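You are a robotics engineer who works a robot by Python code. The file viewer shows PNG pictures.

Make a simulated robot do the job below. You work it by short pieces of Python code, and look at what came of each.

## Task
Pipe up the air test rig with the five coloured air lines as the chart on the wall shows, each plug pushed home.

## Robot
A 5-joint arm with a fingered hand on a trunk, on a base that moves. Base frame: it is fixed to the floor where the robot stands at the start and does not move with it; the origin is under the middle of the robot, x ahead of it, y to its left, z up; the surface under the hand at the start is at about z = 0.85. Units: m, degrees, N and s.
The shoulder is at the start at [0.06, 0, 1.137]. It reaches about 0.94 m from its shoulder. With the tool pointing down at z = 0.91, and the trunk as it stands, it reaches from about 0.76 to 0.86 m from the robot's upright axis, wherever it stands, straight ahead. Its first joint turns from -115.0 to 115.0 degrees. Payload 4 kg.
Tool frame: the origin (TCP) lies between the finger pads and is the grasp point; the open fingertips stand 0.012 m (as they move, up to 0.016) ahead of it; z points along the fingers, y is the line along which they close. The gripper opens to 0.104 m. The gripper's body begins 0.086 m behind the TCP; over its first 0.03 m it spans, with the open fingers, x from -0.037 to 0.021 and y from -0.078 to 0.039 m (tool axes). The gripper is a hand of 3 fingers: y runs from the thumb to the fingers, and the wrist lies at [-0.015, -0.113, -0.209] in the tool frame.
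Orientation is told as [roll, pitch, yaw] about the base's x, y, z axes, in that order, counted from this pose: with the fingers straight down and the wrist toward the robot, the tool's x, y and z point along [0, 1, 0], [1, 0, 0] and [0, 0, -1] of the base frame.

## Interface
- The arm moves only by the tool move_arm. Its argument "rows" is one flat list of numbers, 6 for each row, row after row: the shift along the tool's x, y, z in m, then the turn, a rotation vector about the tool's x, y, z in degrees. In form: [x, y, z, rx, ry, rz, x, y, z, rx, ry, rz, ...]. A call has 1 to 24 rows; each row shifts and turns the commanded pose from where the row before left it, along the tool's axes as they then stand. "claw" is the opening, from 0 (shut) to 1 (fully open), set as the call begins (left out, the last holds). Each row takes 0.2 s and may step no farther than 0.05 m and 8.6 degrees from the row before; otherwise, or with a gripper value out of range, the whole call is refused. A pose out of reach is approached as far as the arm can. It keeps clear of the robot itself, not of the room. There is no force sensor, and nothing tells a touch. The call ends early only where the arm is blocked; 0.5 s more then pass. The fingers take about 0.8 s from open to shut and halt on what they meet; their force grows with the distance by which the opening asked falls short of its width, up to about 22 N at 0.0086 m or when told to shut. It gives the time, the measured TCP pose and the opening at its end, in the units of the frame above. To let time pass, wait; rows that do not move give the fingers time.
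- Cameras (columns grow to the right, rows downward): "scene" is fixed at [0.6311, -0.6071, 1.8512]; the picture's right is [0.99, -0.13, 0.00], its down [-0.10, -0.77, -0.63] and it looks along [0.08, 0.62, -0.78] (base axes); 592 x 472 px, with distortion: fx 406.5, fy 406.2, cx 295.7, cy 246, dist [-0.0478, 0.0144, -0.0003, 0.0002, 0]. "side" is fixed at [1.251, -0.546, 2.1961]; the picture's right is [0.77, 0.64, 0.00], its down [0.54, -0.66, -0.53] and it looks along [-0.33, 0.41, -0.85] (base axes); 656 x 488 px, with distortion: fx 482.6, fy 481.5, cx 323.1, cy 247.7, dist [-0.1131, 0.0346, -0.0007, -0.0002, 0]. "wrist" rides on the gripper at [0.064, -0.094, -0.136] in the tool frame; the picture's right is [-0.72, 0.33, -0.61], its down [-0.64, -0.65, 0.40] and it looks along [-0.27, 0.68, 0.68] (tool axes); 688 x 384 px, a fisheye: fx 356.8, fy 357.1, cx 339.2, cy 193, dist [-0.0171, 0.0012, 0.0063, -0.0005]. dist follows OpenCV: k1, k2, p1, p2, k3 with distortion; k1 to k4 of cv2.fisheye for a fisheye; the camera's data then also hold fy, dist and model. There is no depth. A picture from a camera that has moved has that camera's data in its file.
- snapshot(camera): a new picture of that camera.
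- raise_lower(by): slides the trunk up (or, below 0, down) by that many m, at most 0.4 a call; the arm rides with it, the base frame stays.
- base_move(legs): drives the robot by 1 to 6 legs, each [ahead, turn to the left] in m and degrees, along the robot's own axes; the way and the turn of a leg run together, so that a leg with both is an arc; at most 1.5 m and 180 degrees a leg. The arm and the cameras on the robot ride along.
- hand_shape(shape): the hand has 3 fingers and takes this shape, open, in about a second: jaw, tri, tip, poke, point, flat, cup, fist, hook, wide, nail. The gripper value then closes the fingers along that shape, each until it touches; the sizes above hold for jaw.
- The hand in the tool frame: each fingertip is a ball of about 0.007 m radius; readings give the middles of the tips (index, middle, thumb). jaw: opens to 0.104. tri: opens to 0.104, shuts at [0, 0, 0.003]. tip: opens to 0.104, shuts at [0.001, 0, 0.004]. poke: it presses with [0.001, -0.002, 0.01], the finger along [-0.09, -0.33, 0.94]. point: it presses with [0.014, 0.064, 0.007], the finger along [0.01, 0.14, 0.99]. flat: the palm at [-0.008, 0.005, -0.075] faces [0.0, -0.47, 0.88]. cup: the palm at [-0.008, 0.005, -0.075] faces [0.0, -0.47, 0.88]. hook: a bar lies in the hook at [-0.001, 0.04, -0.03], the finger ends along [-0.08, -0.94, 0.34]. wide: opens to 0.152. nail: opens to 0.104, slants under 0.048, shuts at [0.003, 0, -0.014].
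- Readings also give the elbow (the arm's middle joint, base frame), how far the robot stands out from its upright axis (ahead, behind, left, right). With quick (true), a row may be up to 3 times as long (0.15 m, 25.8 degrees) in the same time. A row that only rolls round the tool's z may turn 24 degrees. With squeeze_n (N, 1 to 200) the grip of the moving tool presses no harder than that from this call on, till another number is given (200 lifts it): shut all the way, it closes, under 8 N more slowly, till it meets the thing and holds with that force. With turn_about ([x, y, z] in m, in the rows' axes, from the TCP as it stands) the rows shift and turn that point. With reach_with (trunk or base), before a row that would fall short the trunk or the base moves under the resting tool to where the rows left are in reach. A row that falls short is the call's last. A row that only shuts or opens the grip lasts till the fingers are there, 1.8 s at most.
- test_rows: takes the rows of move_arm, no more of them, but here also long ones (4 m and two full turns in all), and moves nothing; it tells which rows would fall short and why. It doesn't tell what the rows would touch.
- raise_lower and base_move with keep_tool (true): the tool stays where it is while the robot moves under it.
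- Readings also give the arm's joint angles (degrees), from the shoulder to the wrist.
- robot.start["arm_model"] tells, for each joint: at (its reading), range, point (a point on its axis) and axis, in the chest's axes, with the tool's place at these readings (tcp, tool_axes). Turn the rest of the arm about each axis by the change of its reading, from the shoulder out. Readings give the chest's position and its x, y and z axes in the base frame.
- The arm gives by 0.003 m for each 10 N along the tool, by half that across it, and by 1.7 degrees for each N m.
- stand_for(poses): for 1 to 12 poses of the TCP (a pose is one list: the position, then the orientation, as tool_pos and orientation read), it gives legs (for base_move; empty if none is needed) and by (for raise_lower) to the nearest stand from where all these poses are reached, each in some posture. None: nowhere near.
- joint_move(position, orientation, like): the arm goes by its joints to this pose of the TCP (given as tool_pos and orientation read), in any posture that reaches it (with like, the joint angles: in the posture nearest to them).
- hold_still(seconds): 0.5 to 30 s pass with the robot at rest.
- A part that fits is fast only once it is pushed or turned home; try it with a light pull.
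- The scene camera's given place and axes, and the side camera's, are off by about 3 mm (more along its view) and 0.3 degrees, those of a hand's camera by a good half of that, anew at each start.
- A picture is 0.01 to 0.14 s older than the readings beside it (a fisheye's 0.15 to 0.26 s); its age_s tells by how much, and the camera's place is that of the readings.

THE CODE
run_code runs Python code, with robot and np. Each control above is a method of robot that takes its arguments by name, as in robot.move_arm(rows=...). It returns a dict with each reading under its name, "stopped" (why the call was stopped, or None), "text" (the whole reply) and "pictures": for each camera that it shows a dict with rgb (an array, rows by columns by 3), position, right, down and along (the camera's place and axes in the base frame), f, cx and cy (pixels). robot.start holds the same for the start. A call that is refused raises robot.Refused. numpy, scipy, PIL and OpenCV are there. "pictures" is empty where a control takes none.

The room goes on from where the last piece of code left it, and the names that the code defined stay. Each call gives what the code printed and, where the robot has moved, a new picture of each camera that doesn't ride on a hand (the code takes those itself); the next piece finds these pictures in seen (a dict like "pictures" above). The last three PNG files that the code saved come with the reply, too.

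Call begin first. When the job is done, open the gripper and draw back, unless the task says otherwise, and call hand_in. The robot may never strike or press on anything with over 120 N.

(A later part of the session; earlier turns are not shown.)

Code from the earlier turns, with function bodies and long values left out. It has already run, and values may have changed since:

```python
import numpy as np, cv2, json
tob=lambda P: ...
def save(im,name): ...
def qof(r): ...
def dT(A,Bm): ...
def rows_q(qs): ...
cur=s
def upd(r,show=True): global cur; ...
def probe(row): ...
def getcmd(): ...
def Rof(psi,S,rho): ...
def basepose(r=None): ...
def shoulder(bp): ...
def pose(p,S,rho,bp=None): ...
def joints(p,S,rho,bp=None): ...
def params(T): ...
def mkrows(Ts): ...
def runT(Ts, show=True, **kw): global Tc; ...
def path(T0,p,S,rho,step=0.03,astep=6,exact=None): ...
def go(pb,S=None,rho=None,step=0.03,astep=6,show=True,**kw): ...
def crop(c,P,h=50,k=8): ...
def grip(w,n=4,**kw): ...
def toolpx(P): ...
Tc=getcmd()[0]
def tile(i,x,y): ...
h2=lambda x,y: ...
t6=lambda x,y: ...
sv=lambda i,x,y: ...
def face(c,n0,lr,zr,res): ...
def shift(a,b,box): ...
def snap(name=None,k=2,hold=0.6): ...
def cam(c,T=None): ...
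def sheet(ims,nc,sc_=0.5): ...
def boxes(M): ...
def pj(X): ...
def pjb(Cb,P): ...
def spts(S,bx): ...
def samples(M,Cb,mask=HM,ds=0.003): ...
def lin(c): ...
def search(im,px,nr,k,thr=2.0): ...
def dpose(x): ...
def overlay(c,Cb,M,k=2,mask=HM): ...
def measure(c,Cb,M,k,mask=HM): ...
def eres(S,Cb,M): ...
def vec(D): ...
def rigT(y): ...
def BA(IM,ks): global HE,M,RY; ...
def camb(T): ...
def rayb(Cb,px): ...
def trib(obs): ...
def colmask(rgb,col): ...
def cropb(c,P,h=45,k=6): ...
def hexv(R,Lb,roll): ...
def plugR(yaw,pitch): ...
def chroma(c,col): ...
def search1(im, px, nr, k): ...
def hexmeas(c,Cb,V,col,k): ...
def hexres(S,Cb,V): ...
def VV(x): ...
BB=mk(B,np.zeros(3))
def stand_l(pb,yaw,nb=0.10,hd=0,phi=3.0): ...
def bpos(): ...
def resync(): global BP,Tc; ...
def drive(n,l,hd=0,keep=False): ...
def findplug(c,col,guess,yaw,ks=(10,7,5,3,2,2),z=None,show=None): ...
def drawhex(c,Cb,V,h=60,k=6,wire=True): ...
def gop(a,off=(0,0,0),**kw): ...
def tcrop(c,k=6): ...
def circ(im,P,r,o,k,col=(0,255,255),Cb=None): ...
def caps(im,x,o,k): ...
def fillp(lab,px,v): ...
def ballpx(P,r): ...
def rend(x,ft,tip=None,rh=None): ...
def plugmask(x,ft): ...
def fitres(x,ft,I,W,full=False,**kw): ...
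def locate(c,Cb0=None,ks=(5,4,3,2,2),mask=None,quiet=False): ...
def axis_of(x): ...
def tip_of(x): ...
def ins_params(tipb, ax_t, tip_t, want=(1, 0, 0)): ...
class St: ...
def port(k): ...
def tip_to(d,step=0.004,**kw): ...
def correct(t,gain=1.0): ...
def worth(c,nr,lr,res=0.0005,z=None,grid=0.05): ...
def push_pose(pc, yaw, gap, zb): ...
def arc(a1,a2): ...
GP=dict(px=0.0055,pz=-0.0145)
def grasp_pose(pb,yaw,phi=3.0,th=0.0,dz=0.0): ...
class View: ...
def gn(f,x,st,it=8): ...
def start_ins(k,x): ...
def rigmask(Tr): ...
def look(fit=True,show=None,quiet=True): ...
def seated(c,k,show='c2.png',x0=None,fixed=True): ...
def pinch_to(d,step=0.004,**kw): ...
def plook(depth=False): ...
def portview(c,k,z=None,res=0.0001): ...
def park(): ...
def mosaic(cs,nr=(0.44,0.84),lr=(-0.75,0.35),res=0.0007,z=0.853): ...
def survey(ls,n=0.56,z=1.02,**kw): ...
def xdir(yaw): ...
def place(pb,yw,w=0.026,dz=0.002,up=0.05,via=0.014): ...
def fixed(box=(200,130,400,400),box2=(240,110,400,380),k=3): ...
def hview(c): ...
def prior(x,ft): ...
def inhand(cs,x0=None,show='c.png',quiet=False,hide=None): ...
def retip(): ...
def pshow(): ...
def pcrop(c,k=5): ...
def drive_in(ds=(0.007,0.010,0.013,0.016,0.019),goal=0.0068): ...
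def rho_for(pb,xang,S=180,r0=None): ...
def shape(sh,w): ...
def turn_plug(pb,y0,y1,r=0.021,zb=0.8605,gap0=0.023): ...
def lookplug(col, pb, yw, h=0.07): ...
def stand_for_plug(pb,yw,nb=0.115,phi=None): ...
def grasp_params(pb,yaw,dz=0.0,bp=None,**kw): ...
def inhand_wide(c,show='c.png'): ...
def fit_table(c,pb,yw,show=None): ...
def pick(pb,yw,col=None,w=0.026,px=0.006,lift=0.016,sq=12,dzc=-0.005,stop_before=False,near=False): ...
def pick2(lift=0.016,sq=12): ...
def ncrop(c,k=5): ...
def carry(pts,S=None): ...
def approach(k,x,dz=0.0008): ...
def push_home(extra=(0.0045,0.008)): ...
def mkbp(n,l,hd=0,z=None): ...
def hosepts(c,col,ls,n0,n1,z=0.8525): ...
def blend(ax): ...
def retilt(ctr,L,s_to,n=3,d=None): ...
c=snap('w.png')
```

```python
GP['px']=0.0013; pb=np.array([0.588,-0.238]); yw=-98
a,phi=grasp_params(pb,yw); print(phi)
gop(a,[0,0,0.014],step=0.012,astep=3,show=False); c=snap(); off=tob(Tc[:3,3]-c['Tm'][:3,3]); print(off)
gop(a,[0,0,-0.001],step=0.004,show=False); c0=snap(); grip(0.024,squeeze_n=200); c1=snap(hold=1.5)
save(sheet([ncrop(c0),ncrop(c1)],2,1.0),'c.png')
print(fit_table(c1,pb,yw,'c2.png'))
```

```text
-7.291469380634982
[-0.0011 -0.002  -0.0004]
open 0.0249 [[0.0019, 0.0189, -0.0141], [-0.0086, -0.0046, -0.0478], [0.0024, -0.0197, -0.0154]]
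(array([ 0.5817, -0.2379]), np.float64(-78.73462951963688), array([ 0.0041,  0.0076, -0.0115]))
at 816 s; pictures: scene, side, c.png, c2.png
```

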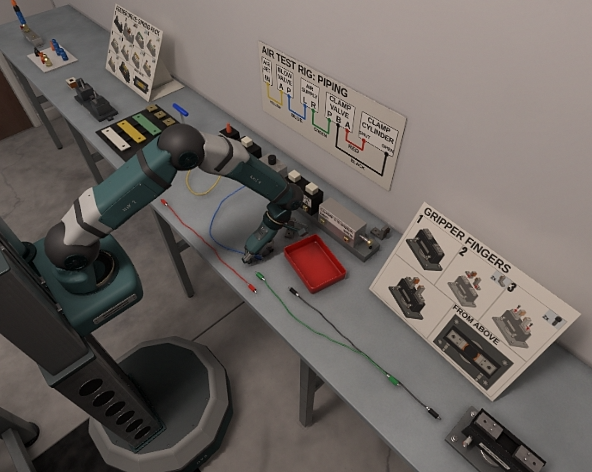

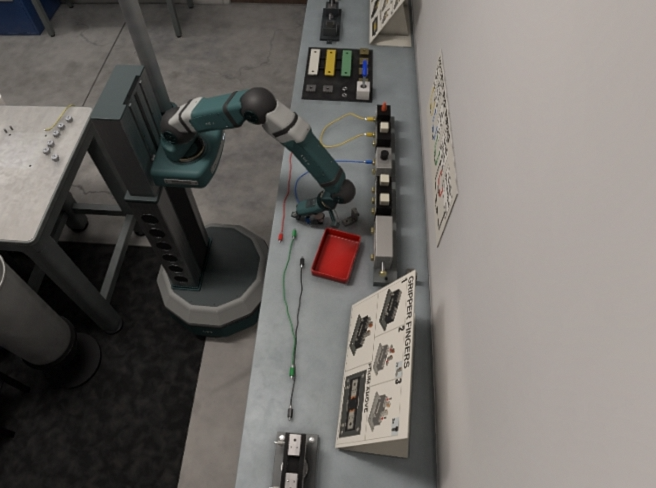

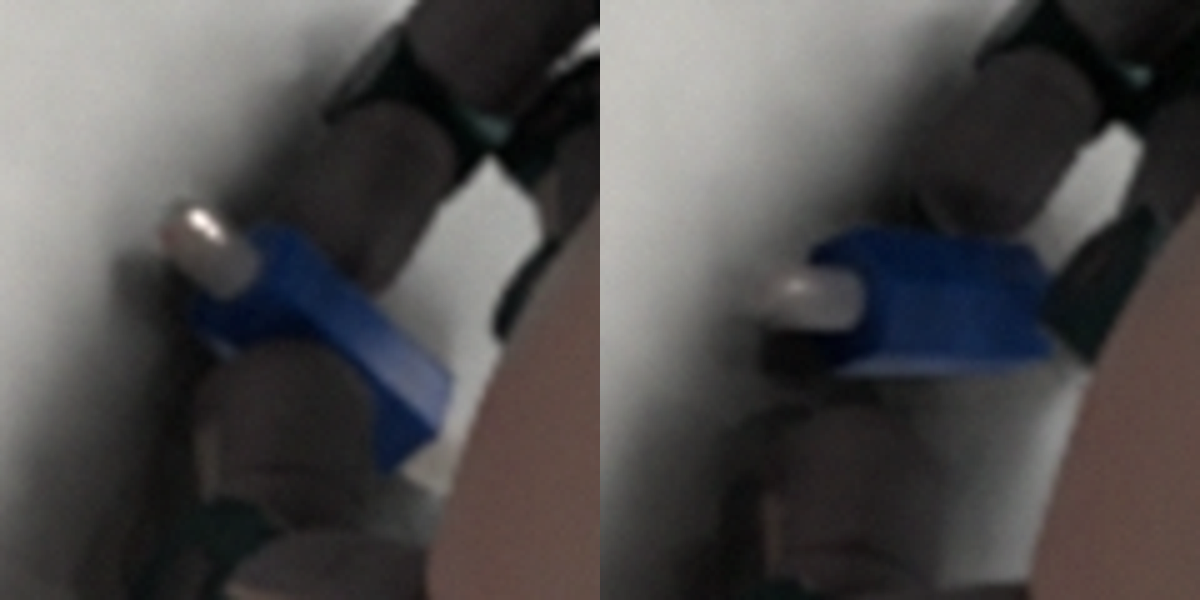

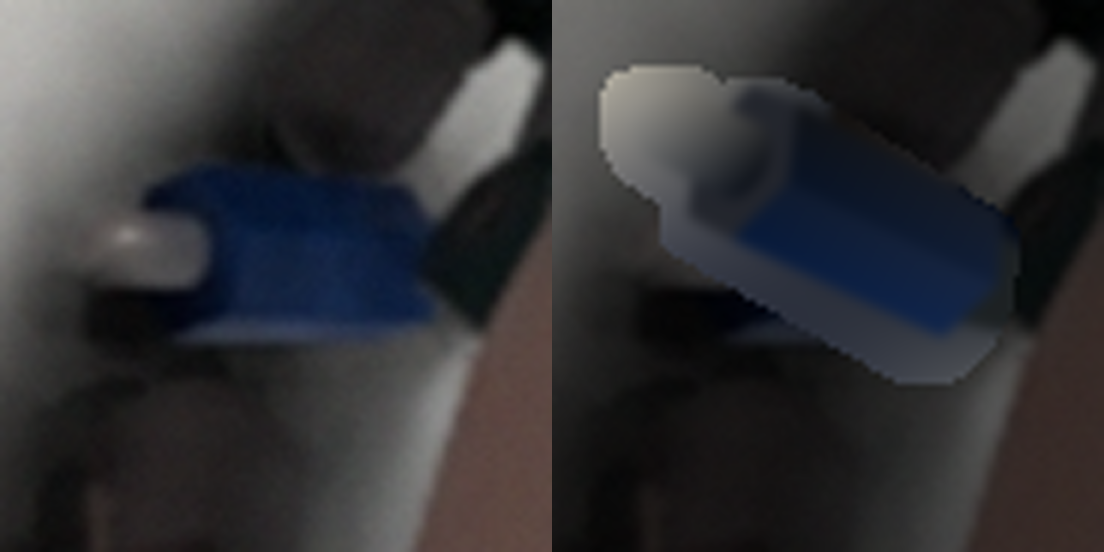

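```python
gop(a,[-0.011,-0.003,0.0015],step=0.004,show=False); c2=snap()
gop(a,[-0.024,-0.005,0.0015],step=0.004,show=False); c3=snap()
save(sheet([ncrop(c2),ncrop(c3)],2,1.0),'c.png')
```

```text
at 819 s; pictures: scene, side, c.png
```

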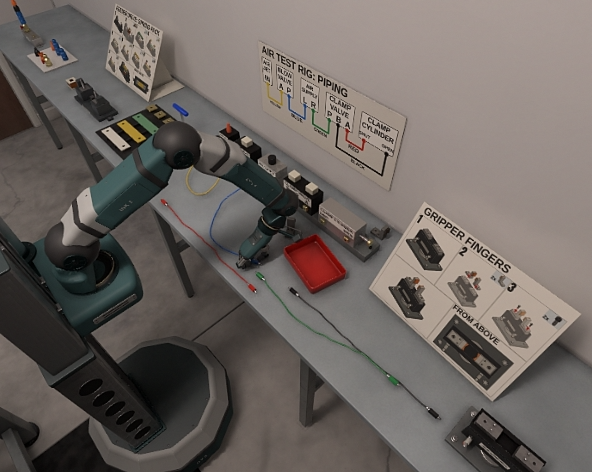

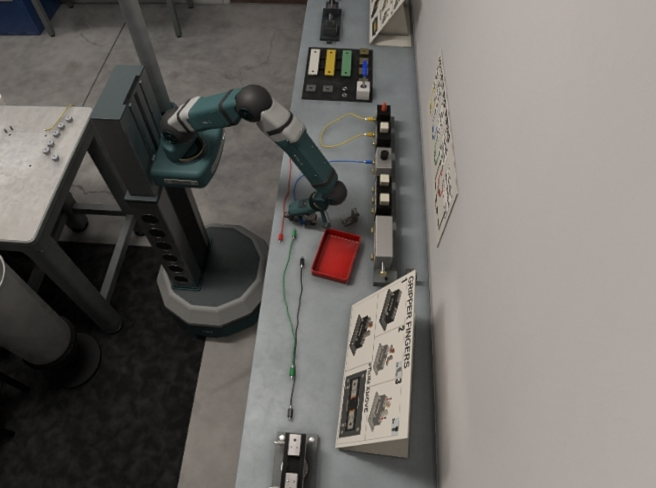

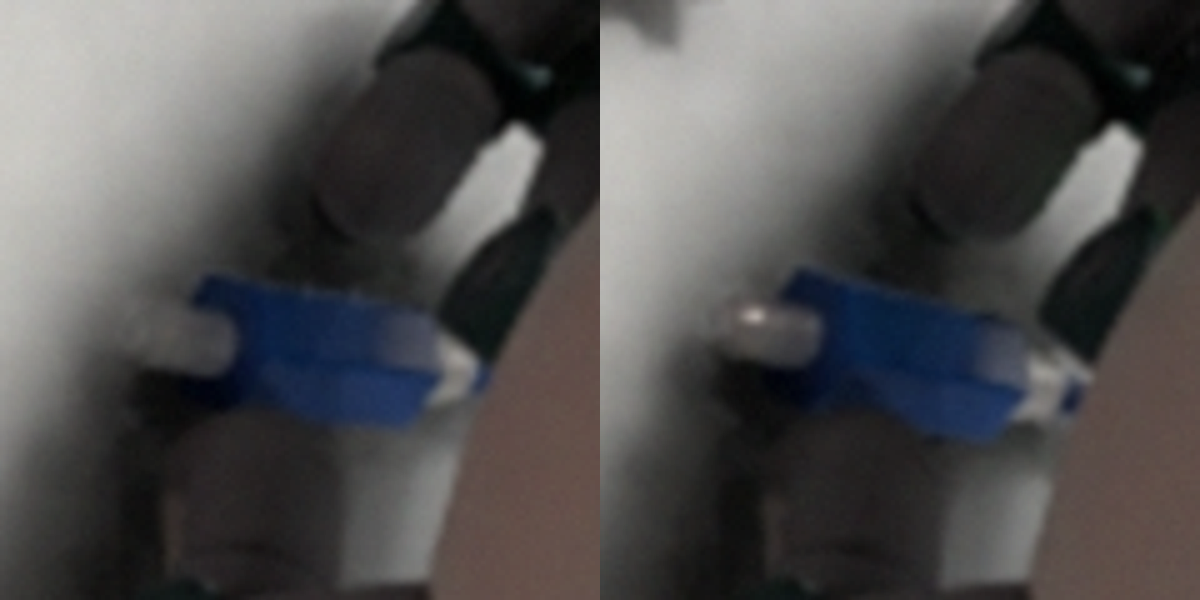

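```python
T=BB@c3['Tm']; print('tips',(T@np.c_[c3['ft'],np.ones(3)].T)[:3,[0,2]].T)
p1,y1=findplug(c3,'blue',np.array([0.569,-0.245]),-62); print(fit_table(c3,p1,y1,'c2.png'))
```

```text
tips [[ 0.5454 -0.2379  0.8611]
 [ 0.5834 -0.2448  0.8624]]
plug blue [ 0.5701 -0.2495] -185.3 res 0.02 4
(array([ 0.5753, -0.2496]), np.float64(-200.53569966410788), array([ 0.0092, -0.0125, -0.0093]))
at 819 s; pictures: c2.png
```

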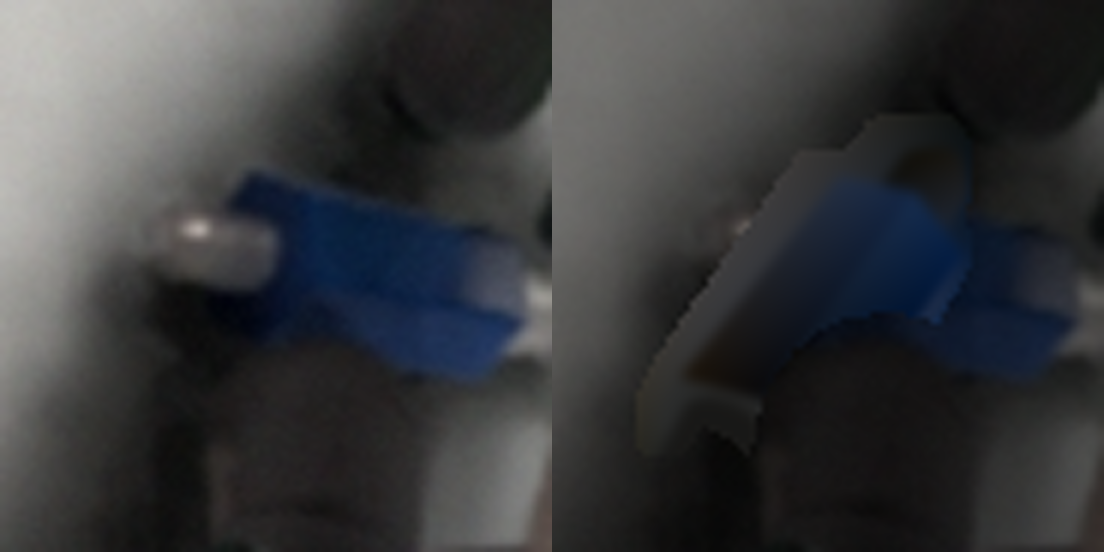

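```python
for g,y in (([0.568,-0.246],-70),):
    r=fit_table(c3,np.array(g),y); r=fit_table(c3,r[0],r[1],'c2.png'); print(r)
```

```text
(array([ 0.5664, -0.2418]), np.float64(-68.35516228758546), array([ 0.003 , -0.0024, -0.0086]))
at 819 s; pictures: c2.png
```

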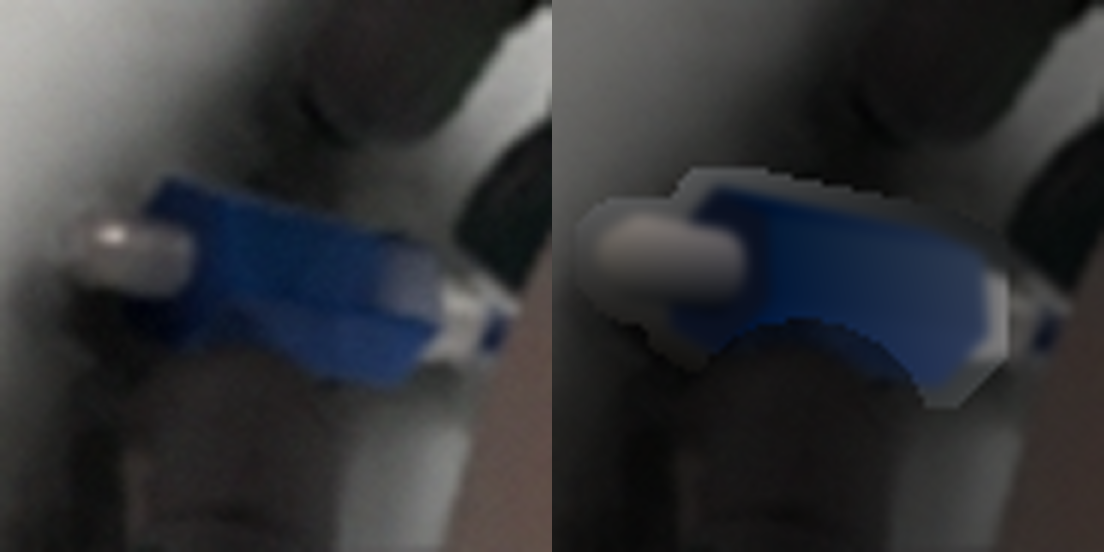

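```python
gop(a,[-0.020,-0.005,0.03],step=0.008,show=False); gop(a,[-0.020,0.012,0.04],show=False); c=snap('w.png')
pb,yw=findplug(c,'blue',np.array([0.5664,-0.242]),-68); pb,yw,_=fit_table(c,pb,yw,'c2.png'); print(pb,yw, stand_for_plug(pb,yw,0.115))
```

```text
plug blue [ 0.5674 -0.2417] -70.3 res 0.12 66
[ 0.5673 -0.2421] -67.98330200419124 -0.32880713449839205
at 822 s; pictures: scene, side, w.png, c2.png
```

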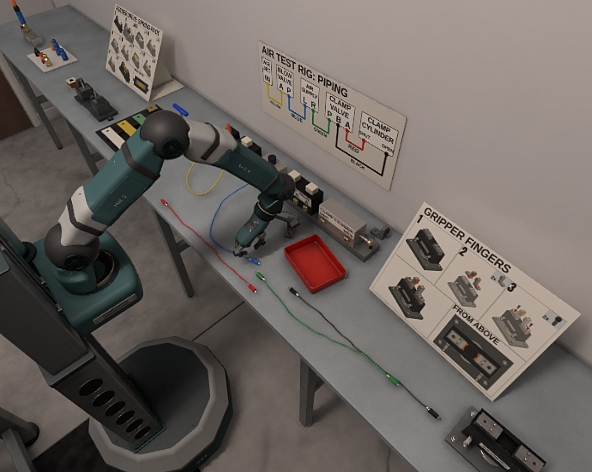

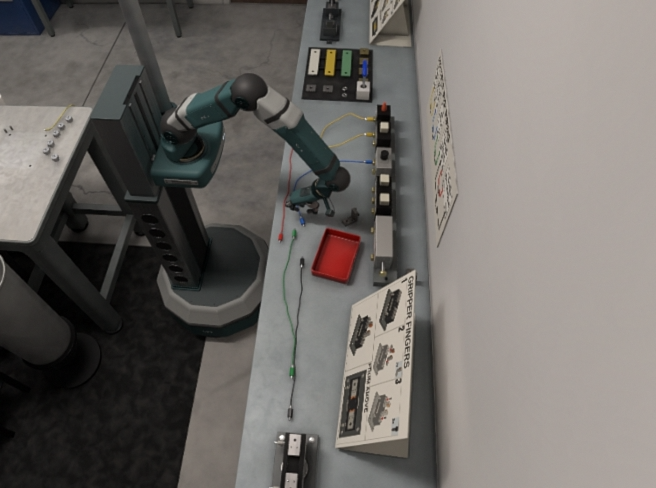

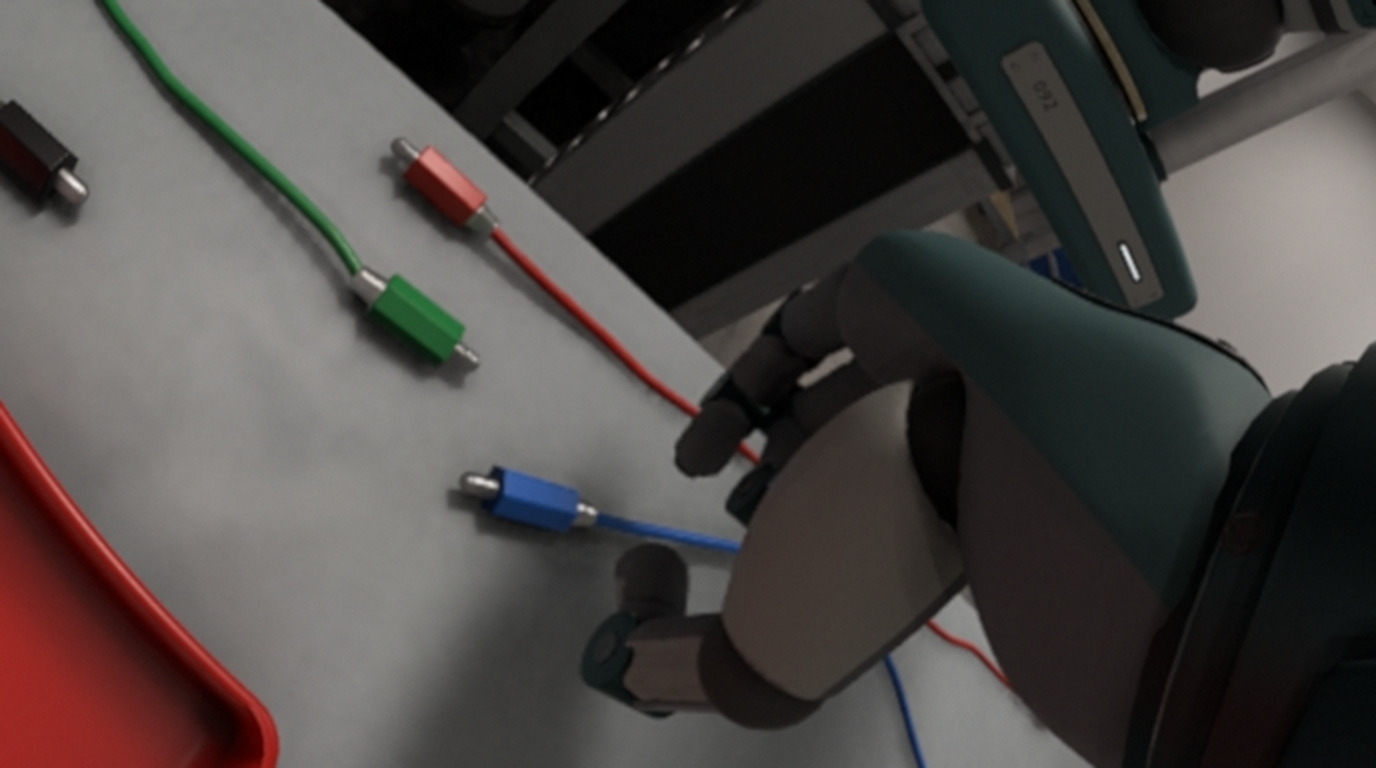

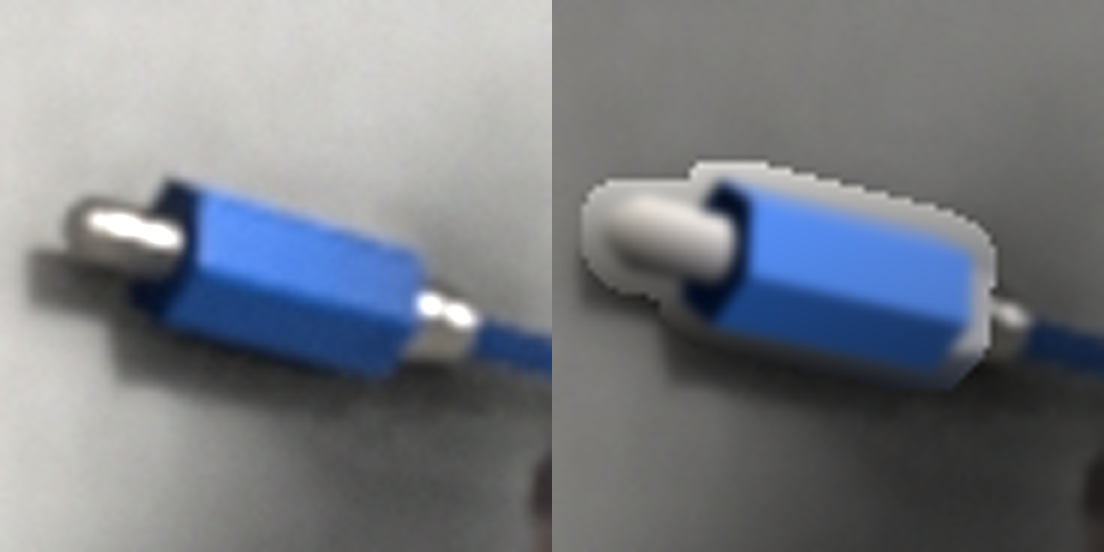

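```python
park(); drive(0.112,-0.315); b=bpos()
go([0.60,b[1]+0.03,1.05],190,120,show=False)
pick(pb,yw,'blue',w=0.026,px=0.0065)
```

```text
t 843.1 tcp(b) [ 0.5376 -0.3163  1.119 ] ori [0.3, 22.2, 33.3] q [  1.1  -2.9 118.8  49.    0.6] open 0.0248 base(b) [ 0.0883 -0.3222] -0.8 chz 1.1376  
phi -6.8 joints [-14.  53.  90.  75. 169.]
plug blue [ 0.5666 -0.2426] -70.1 res 0.1 77
phi -7.2
near fit [-1.   1.5] -3.1 off [ 0.4 -4.2 -0.7]
ball z [0.8578 0.8572]
plug in tool [  7.3  -1.1 -13.6]
open 0.0129 [[0.0036, 0.0118, -0.0153], [-0.0087, -0.0038, -0.0509], [0.002, -0.0128, -0.0157]]
open 0.01 [[0.0037, 0.0102, -0.0149], [-0.008, -0.0025, -0.0569], [0.003, -0.0134, -0.017]]
at 863 s; pictures: scene, side, c2.png, c.png
```

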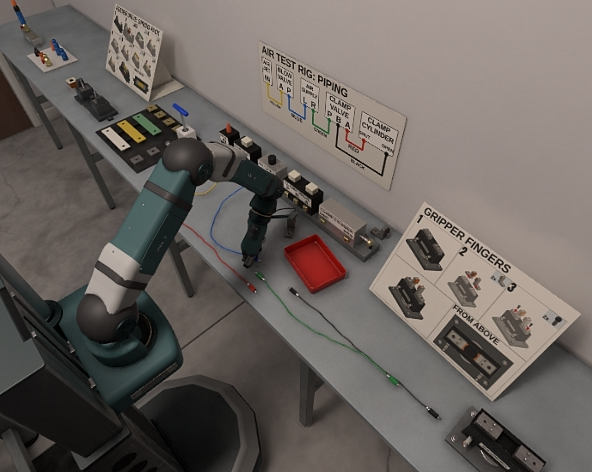

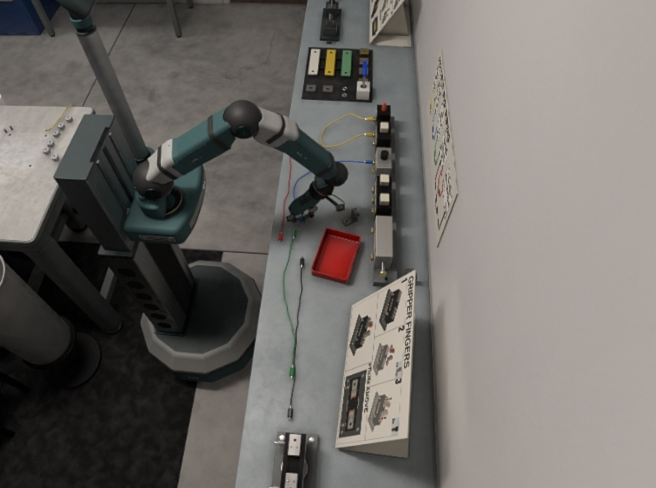

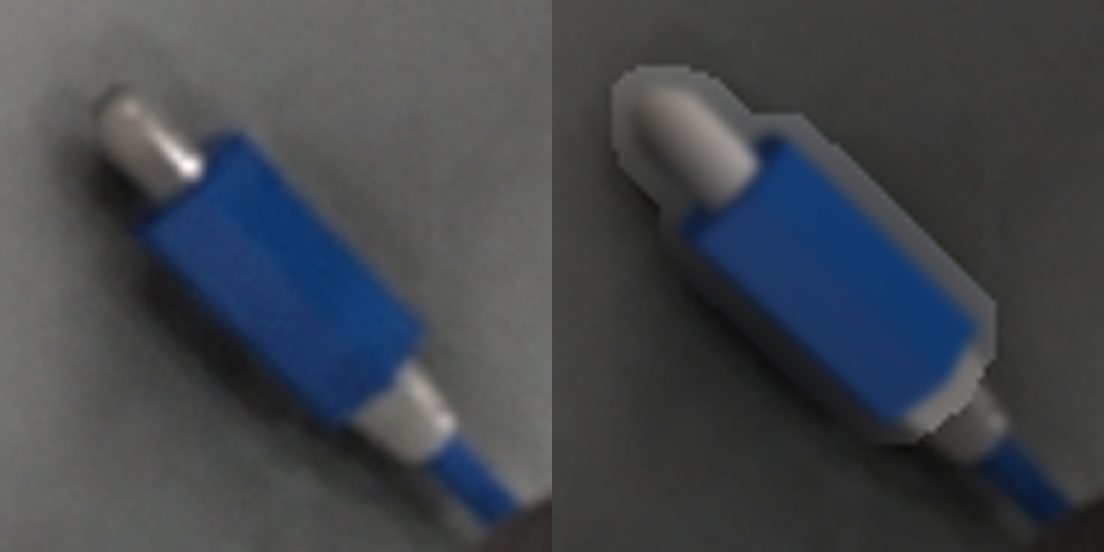

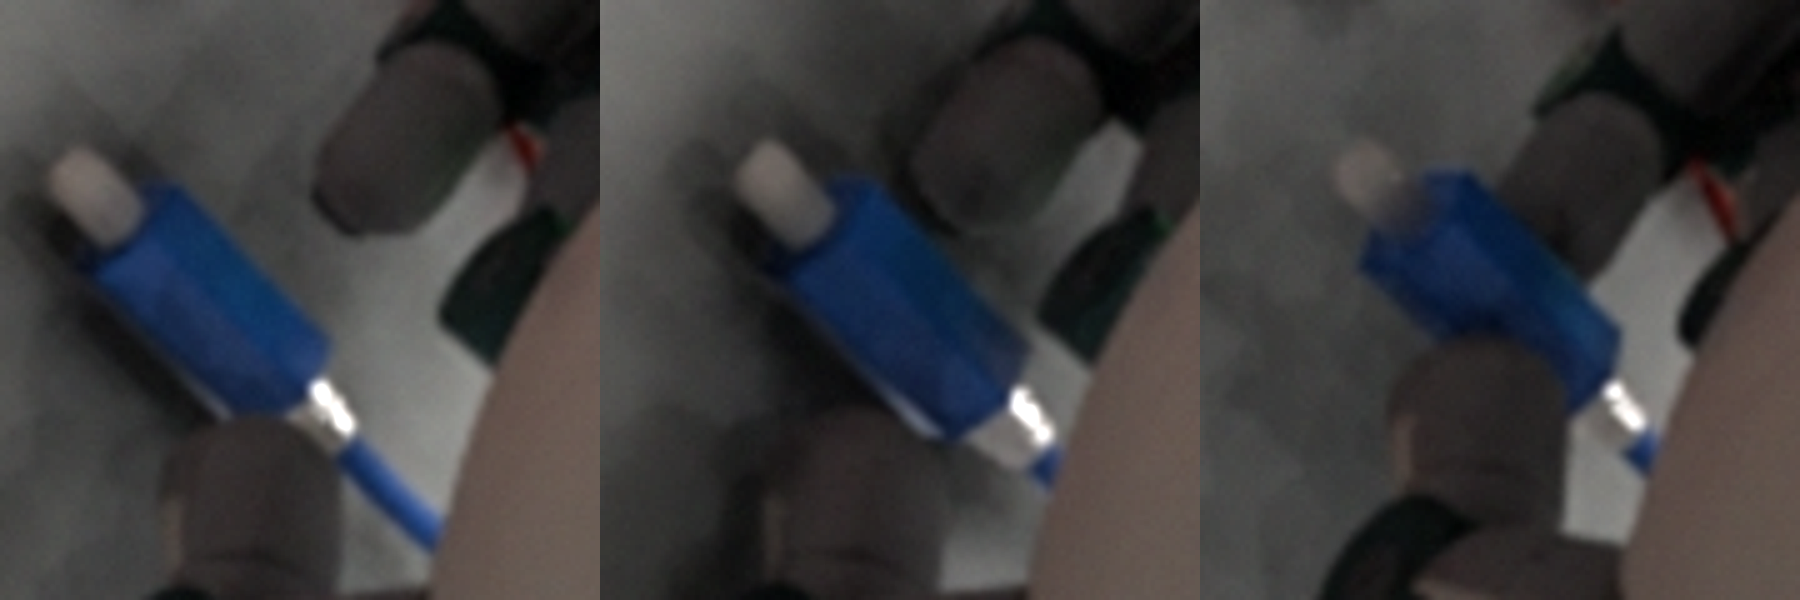

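```python
carry([([0.57,-0.237,0.90],-68,212),([0.585,-0.195,0.96],-50,190),([0.62,-0.12,0.99],-25,180)])
c=snap(); xh=inhand_wide(c,'c.png'); print(axis_of(xh),tip_of(xh),cur['opening'])
drive(0.115,-0.07,keep=True)
c=snap(); xh=inhand_wide(c,'c2.png'); print(axis_of(xh),tip_of(xh),cur['opening'])
for pbx,yy in (([0.57,0.03],95),([0.57,0.03],100),([0.57,0.03],110),([0.57,0.03],115),([0.57,0.06],100)):
    GP['px']=0.007; a,phi=grasp_params(np.array(pbx),yy); print(pbx,yy,round(phi,1),joints(*a)[0].round(0))
```

```text
[np.float64(3.42), np.float64(4.09), np.float64(3.44), np.float64(3.99), np.float64(3.38), np.float64(4.03)]
in hand c [  8.4  -0.9 -13.3] ang [-1.5 11.8  5.9] tip [ 28.2  -1.4 -17.5] cost [3.49] prior [ 2.  -0.  -0.2  1.3]
[ 0.9785 -0.0256 -0.2047] [ 0.0282 -0.0014 -0.0175] 0.0096
t 899.0 tcp(b) [ 0.6195 -0.1077  0.9876] ori [-0.6, 36.8, -78.6] q [ 10.4  18.5 115.9  45.9 104.3] open 0.0094 base(b) [ 0.1113 -0.0698] 1.2 chz 1.1376  
[np.float64(3.53), np.float64(4.38), np.float64(3.41), np.float64(4.37), np.float64(3.41), np.float64(4.43)]
in hand c [  8.1  -0.5 -12.7] ang [-0.3 13.5  8.2] tip [ 27.8  -0.6 -17.4] cost [3.6] prior [ 2.6  0.3 -0.   1.4]
[ 0.9724 -0.0051 -0.2332] [ 0.0278 -0.0006 -0.0174] 0.0094
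[0.57, 0.03] 95 4.1 [ -9.  34. 140. -31.   7.]
[0.57, 0.03] 100 0.6 [-10.  33. 140. -30.   1.]
[0.57, 0.03] 110 -6.4 [-10.  33. 140. -30. -11.]
[0.57, 0.03] 115 -10.0 [-11.  33. 140. -31. -16.]
[0.57, 0.06] 100 3.4 [-13.  34. 139. -30.   6.]
at 900 s; pictures: scene, side, c.png, c2.png
```

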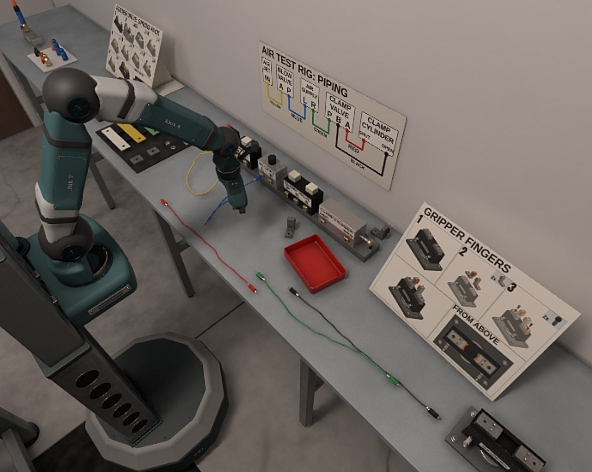

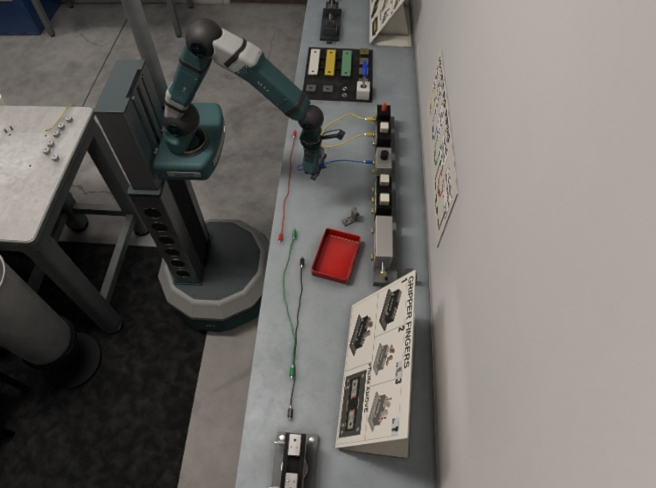

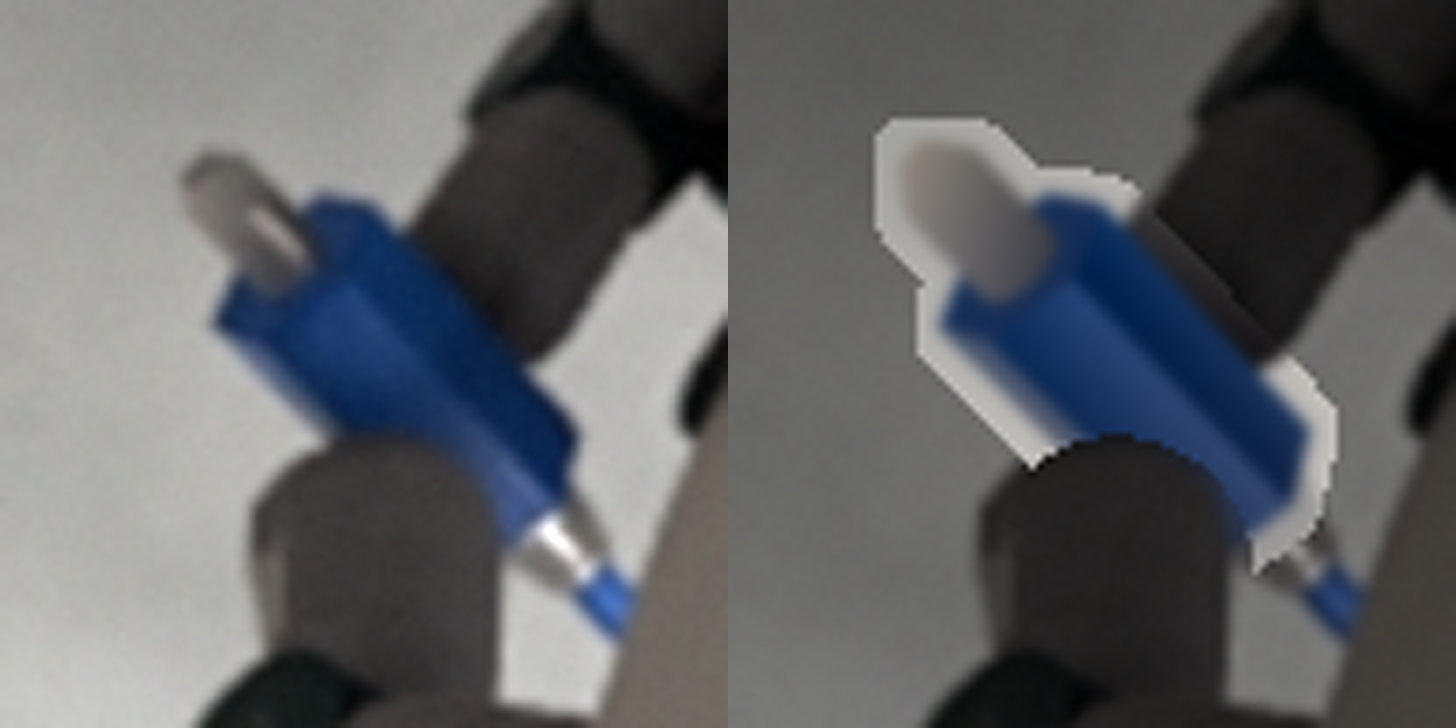

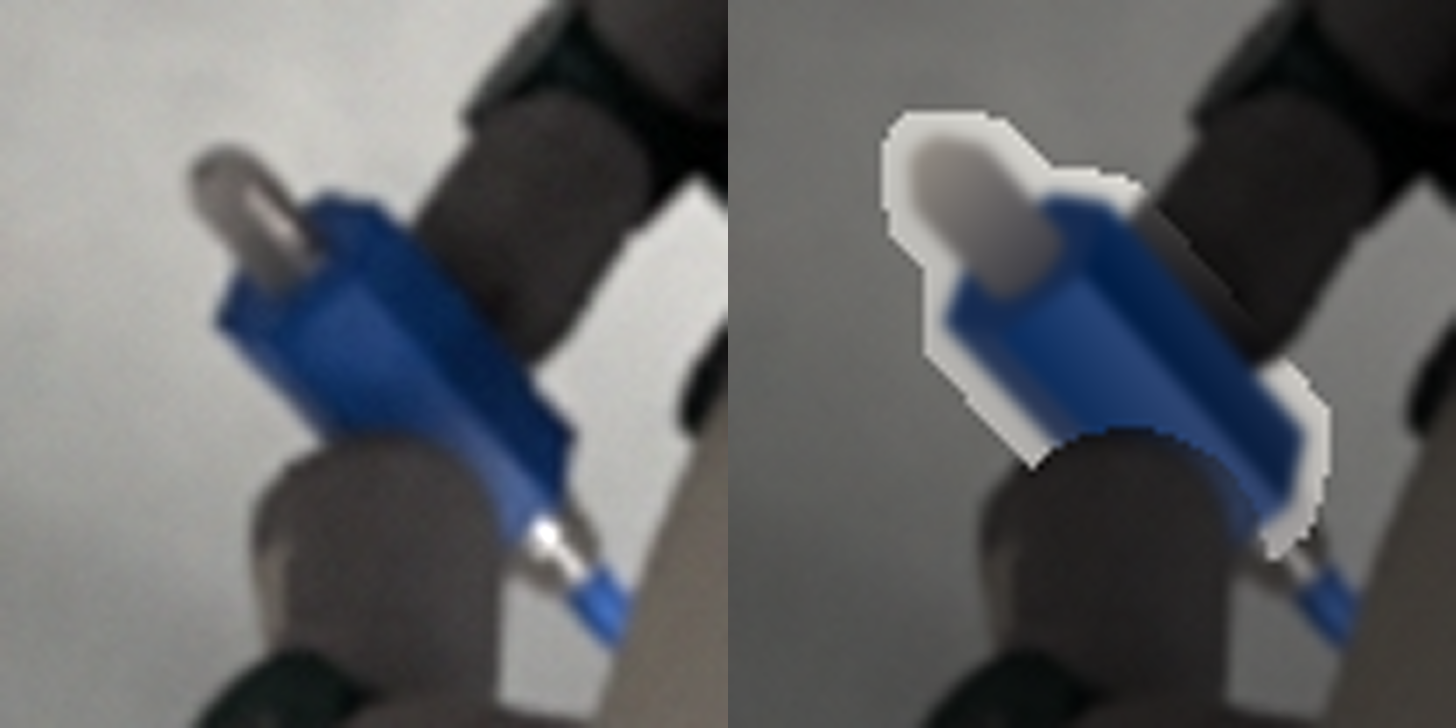

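```python
GP['px']=0.008; pt=np.array([0.575,0.04]); a,phi=grasp_params(pt,93); print(phi,a[1:],joints(*a)[0].round(0))
carry([([0.63,-0.03,1.0],10,178),([0.60,0.04,0.96],60,160)])
gop(a,[0,0,0.03],step=0.012,astep=4,show=False); c=snap('w.png')
```

```text
6.293435312065334 (np.float64(142.5441836231068), np.float64(10.384464438905859)) [-10.  34. 139. -31.  10.]
at 909 s; pictures: scene, side, w.png
```

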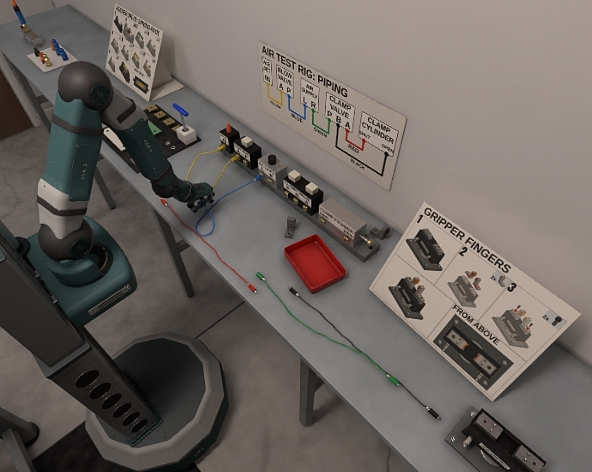

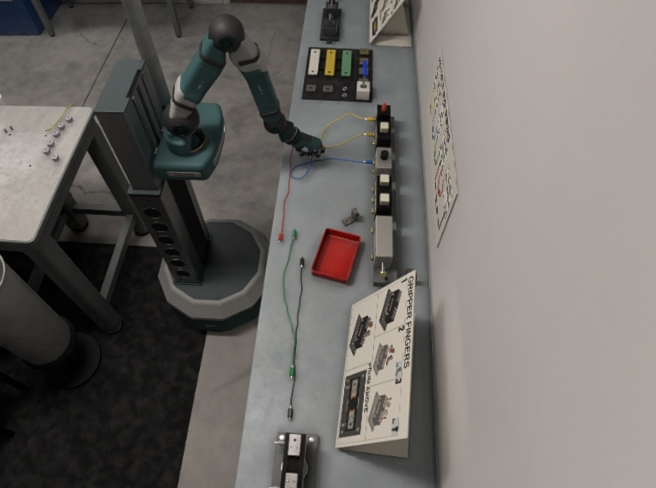

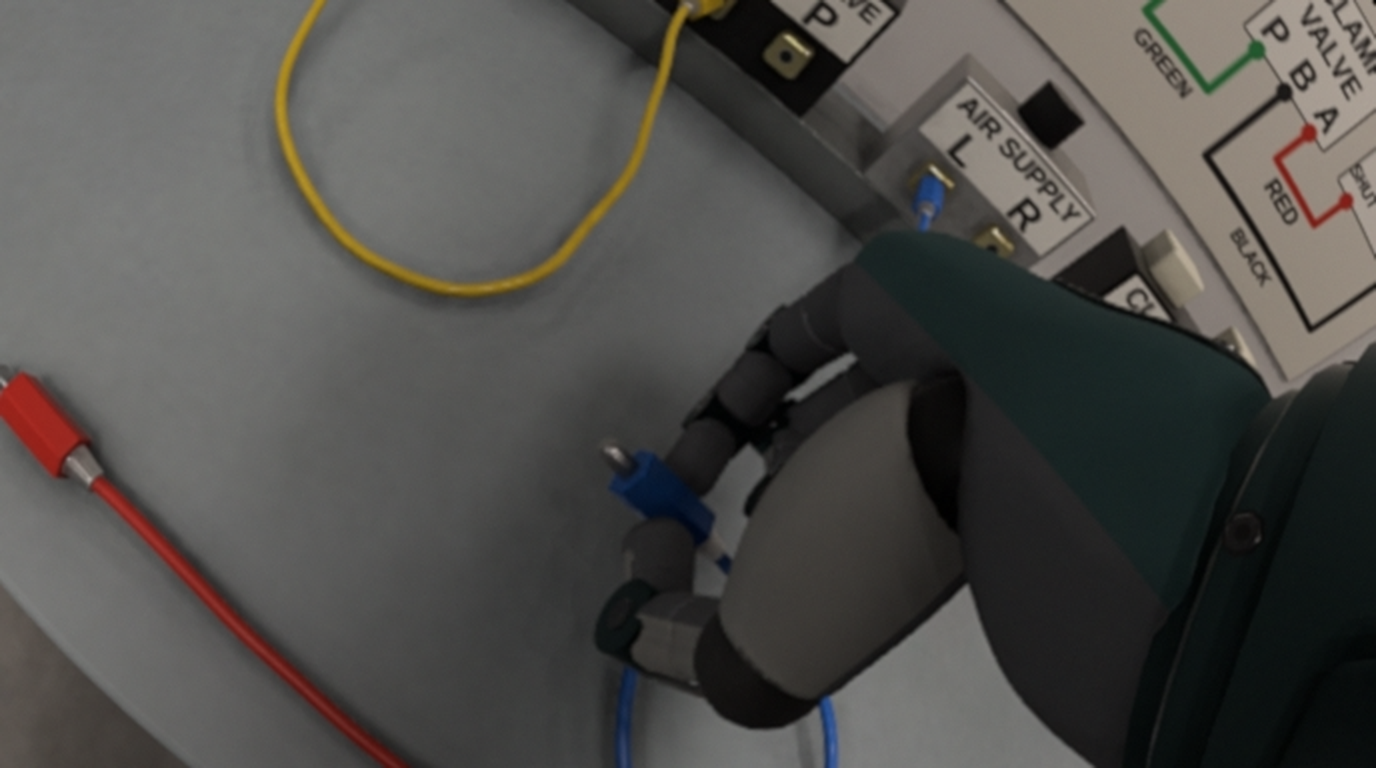

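```python
pt=np.array([0.562,0.08]); a,phi=grasp_params(pt,97.5); print(phi,a[1:],joints(*a)[0].round(0))
gop(a,[0,0,0.03],step=0.012,astep=4,show=False); gop(a,[0,0,0.010],step=0.006,show=False); c0=snap('w.png'); off=tob(Tc[:3,3]-c0['Tm'][:3,3]); print(off)
ps=[c0]
for dz in (0.003,-0.001,-0.004):
    gop(a,[0,0,dz],step=0.002,show=False); c=snap(); ps.append(c); print(dz,'ball z',(BB@c['Tm']@np.c_[c['ft'],np.ones(3)].T)[2,[0,2]],cur['opening'])
gop(a,[0,0,0.015],step=0.005,show=False); c=snap(); ps.append(c); xh=inhand_wide(c,'c2.png'); print(axis_of(xh),tip_of(xh),cur['opening'])
save(sheet([ncrop(c) for c in ps],3,1.0),'c.png')
```

```text
7.218115115387037 (np.float64(142.40156829060132), np.float64(11.88434642681107)) [-16.  34. 139. -31.  12.]
[ 0.0014  0.0009 -0.0008]
0.003 ball z [0.8627 0.8625] 0.0093
-0.001 ball z [0.8587 0.8594] 0.0091
-0.004 ball z [0.8582 0.8599] 0.0095
[np.float64(2.32), np.float64(2.31), np.float64(2.34), np.float64(2.33), np.float64(2.33), np.float64(2.33)]
in hand c [  7.9  -0.7 -11.9] ang [-1.6 -0.2  5.1] tip [ 28.1  -1.3 -11.8] cost [2.32] prior [ 0.1  0.2 -0.2  0.2]
[ 0.9996 -0.0275  0.0037] [ 0.0281 -0.0013 -0.0118] 0.0093
at 919 s; pictures: scene, side, w.png, c2.png, c.png
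```

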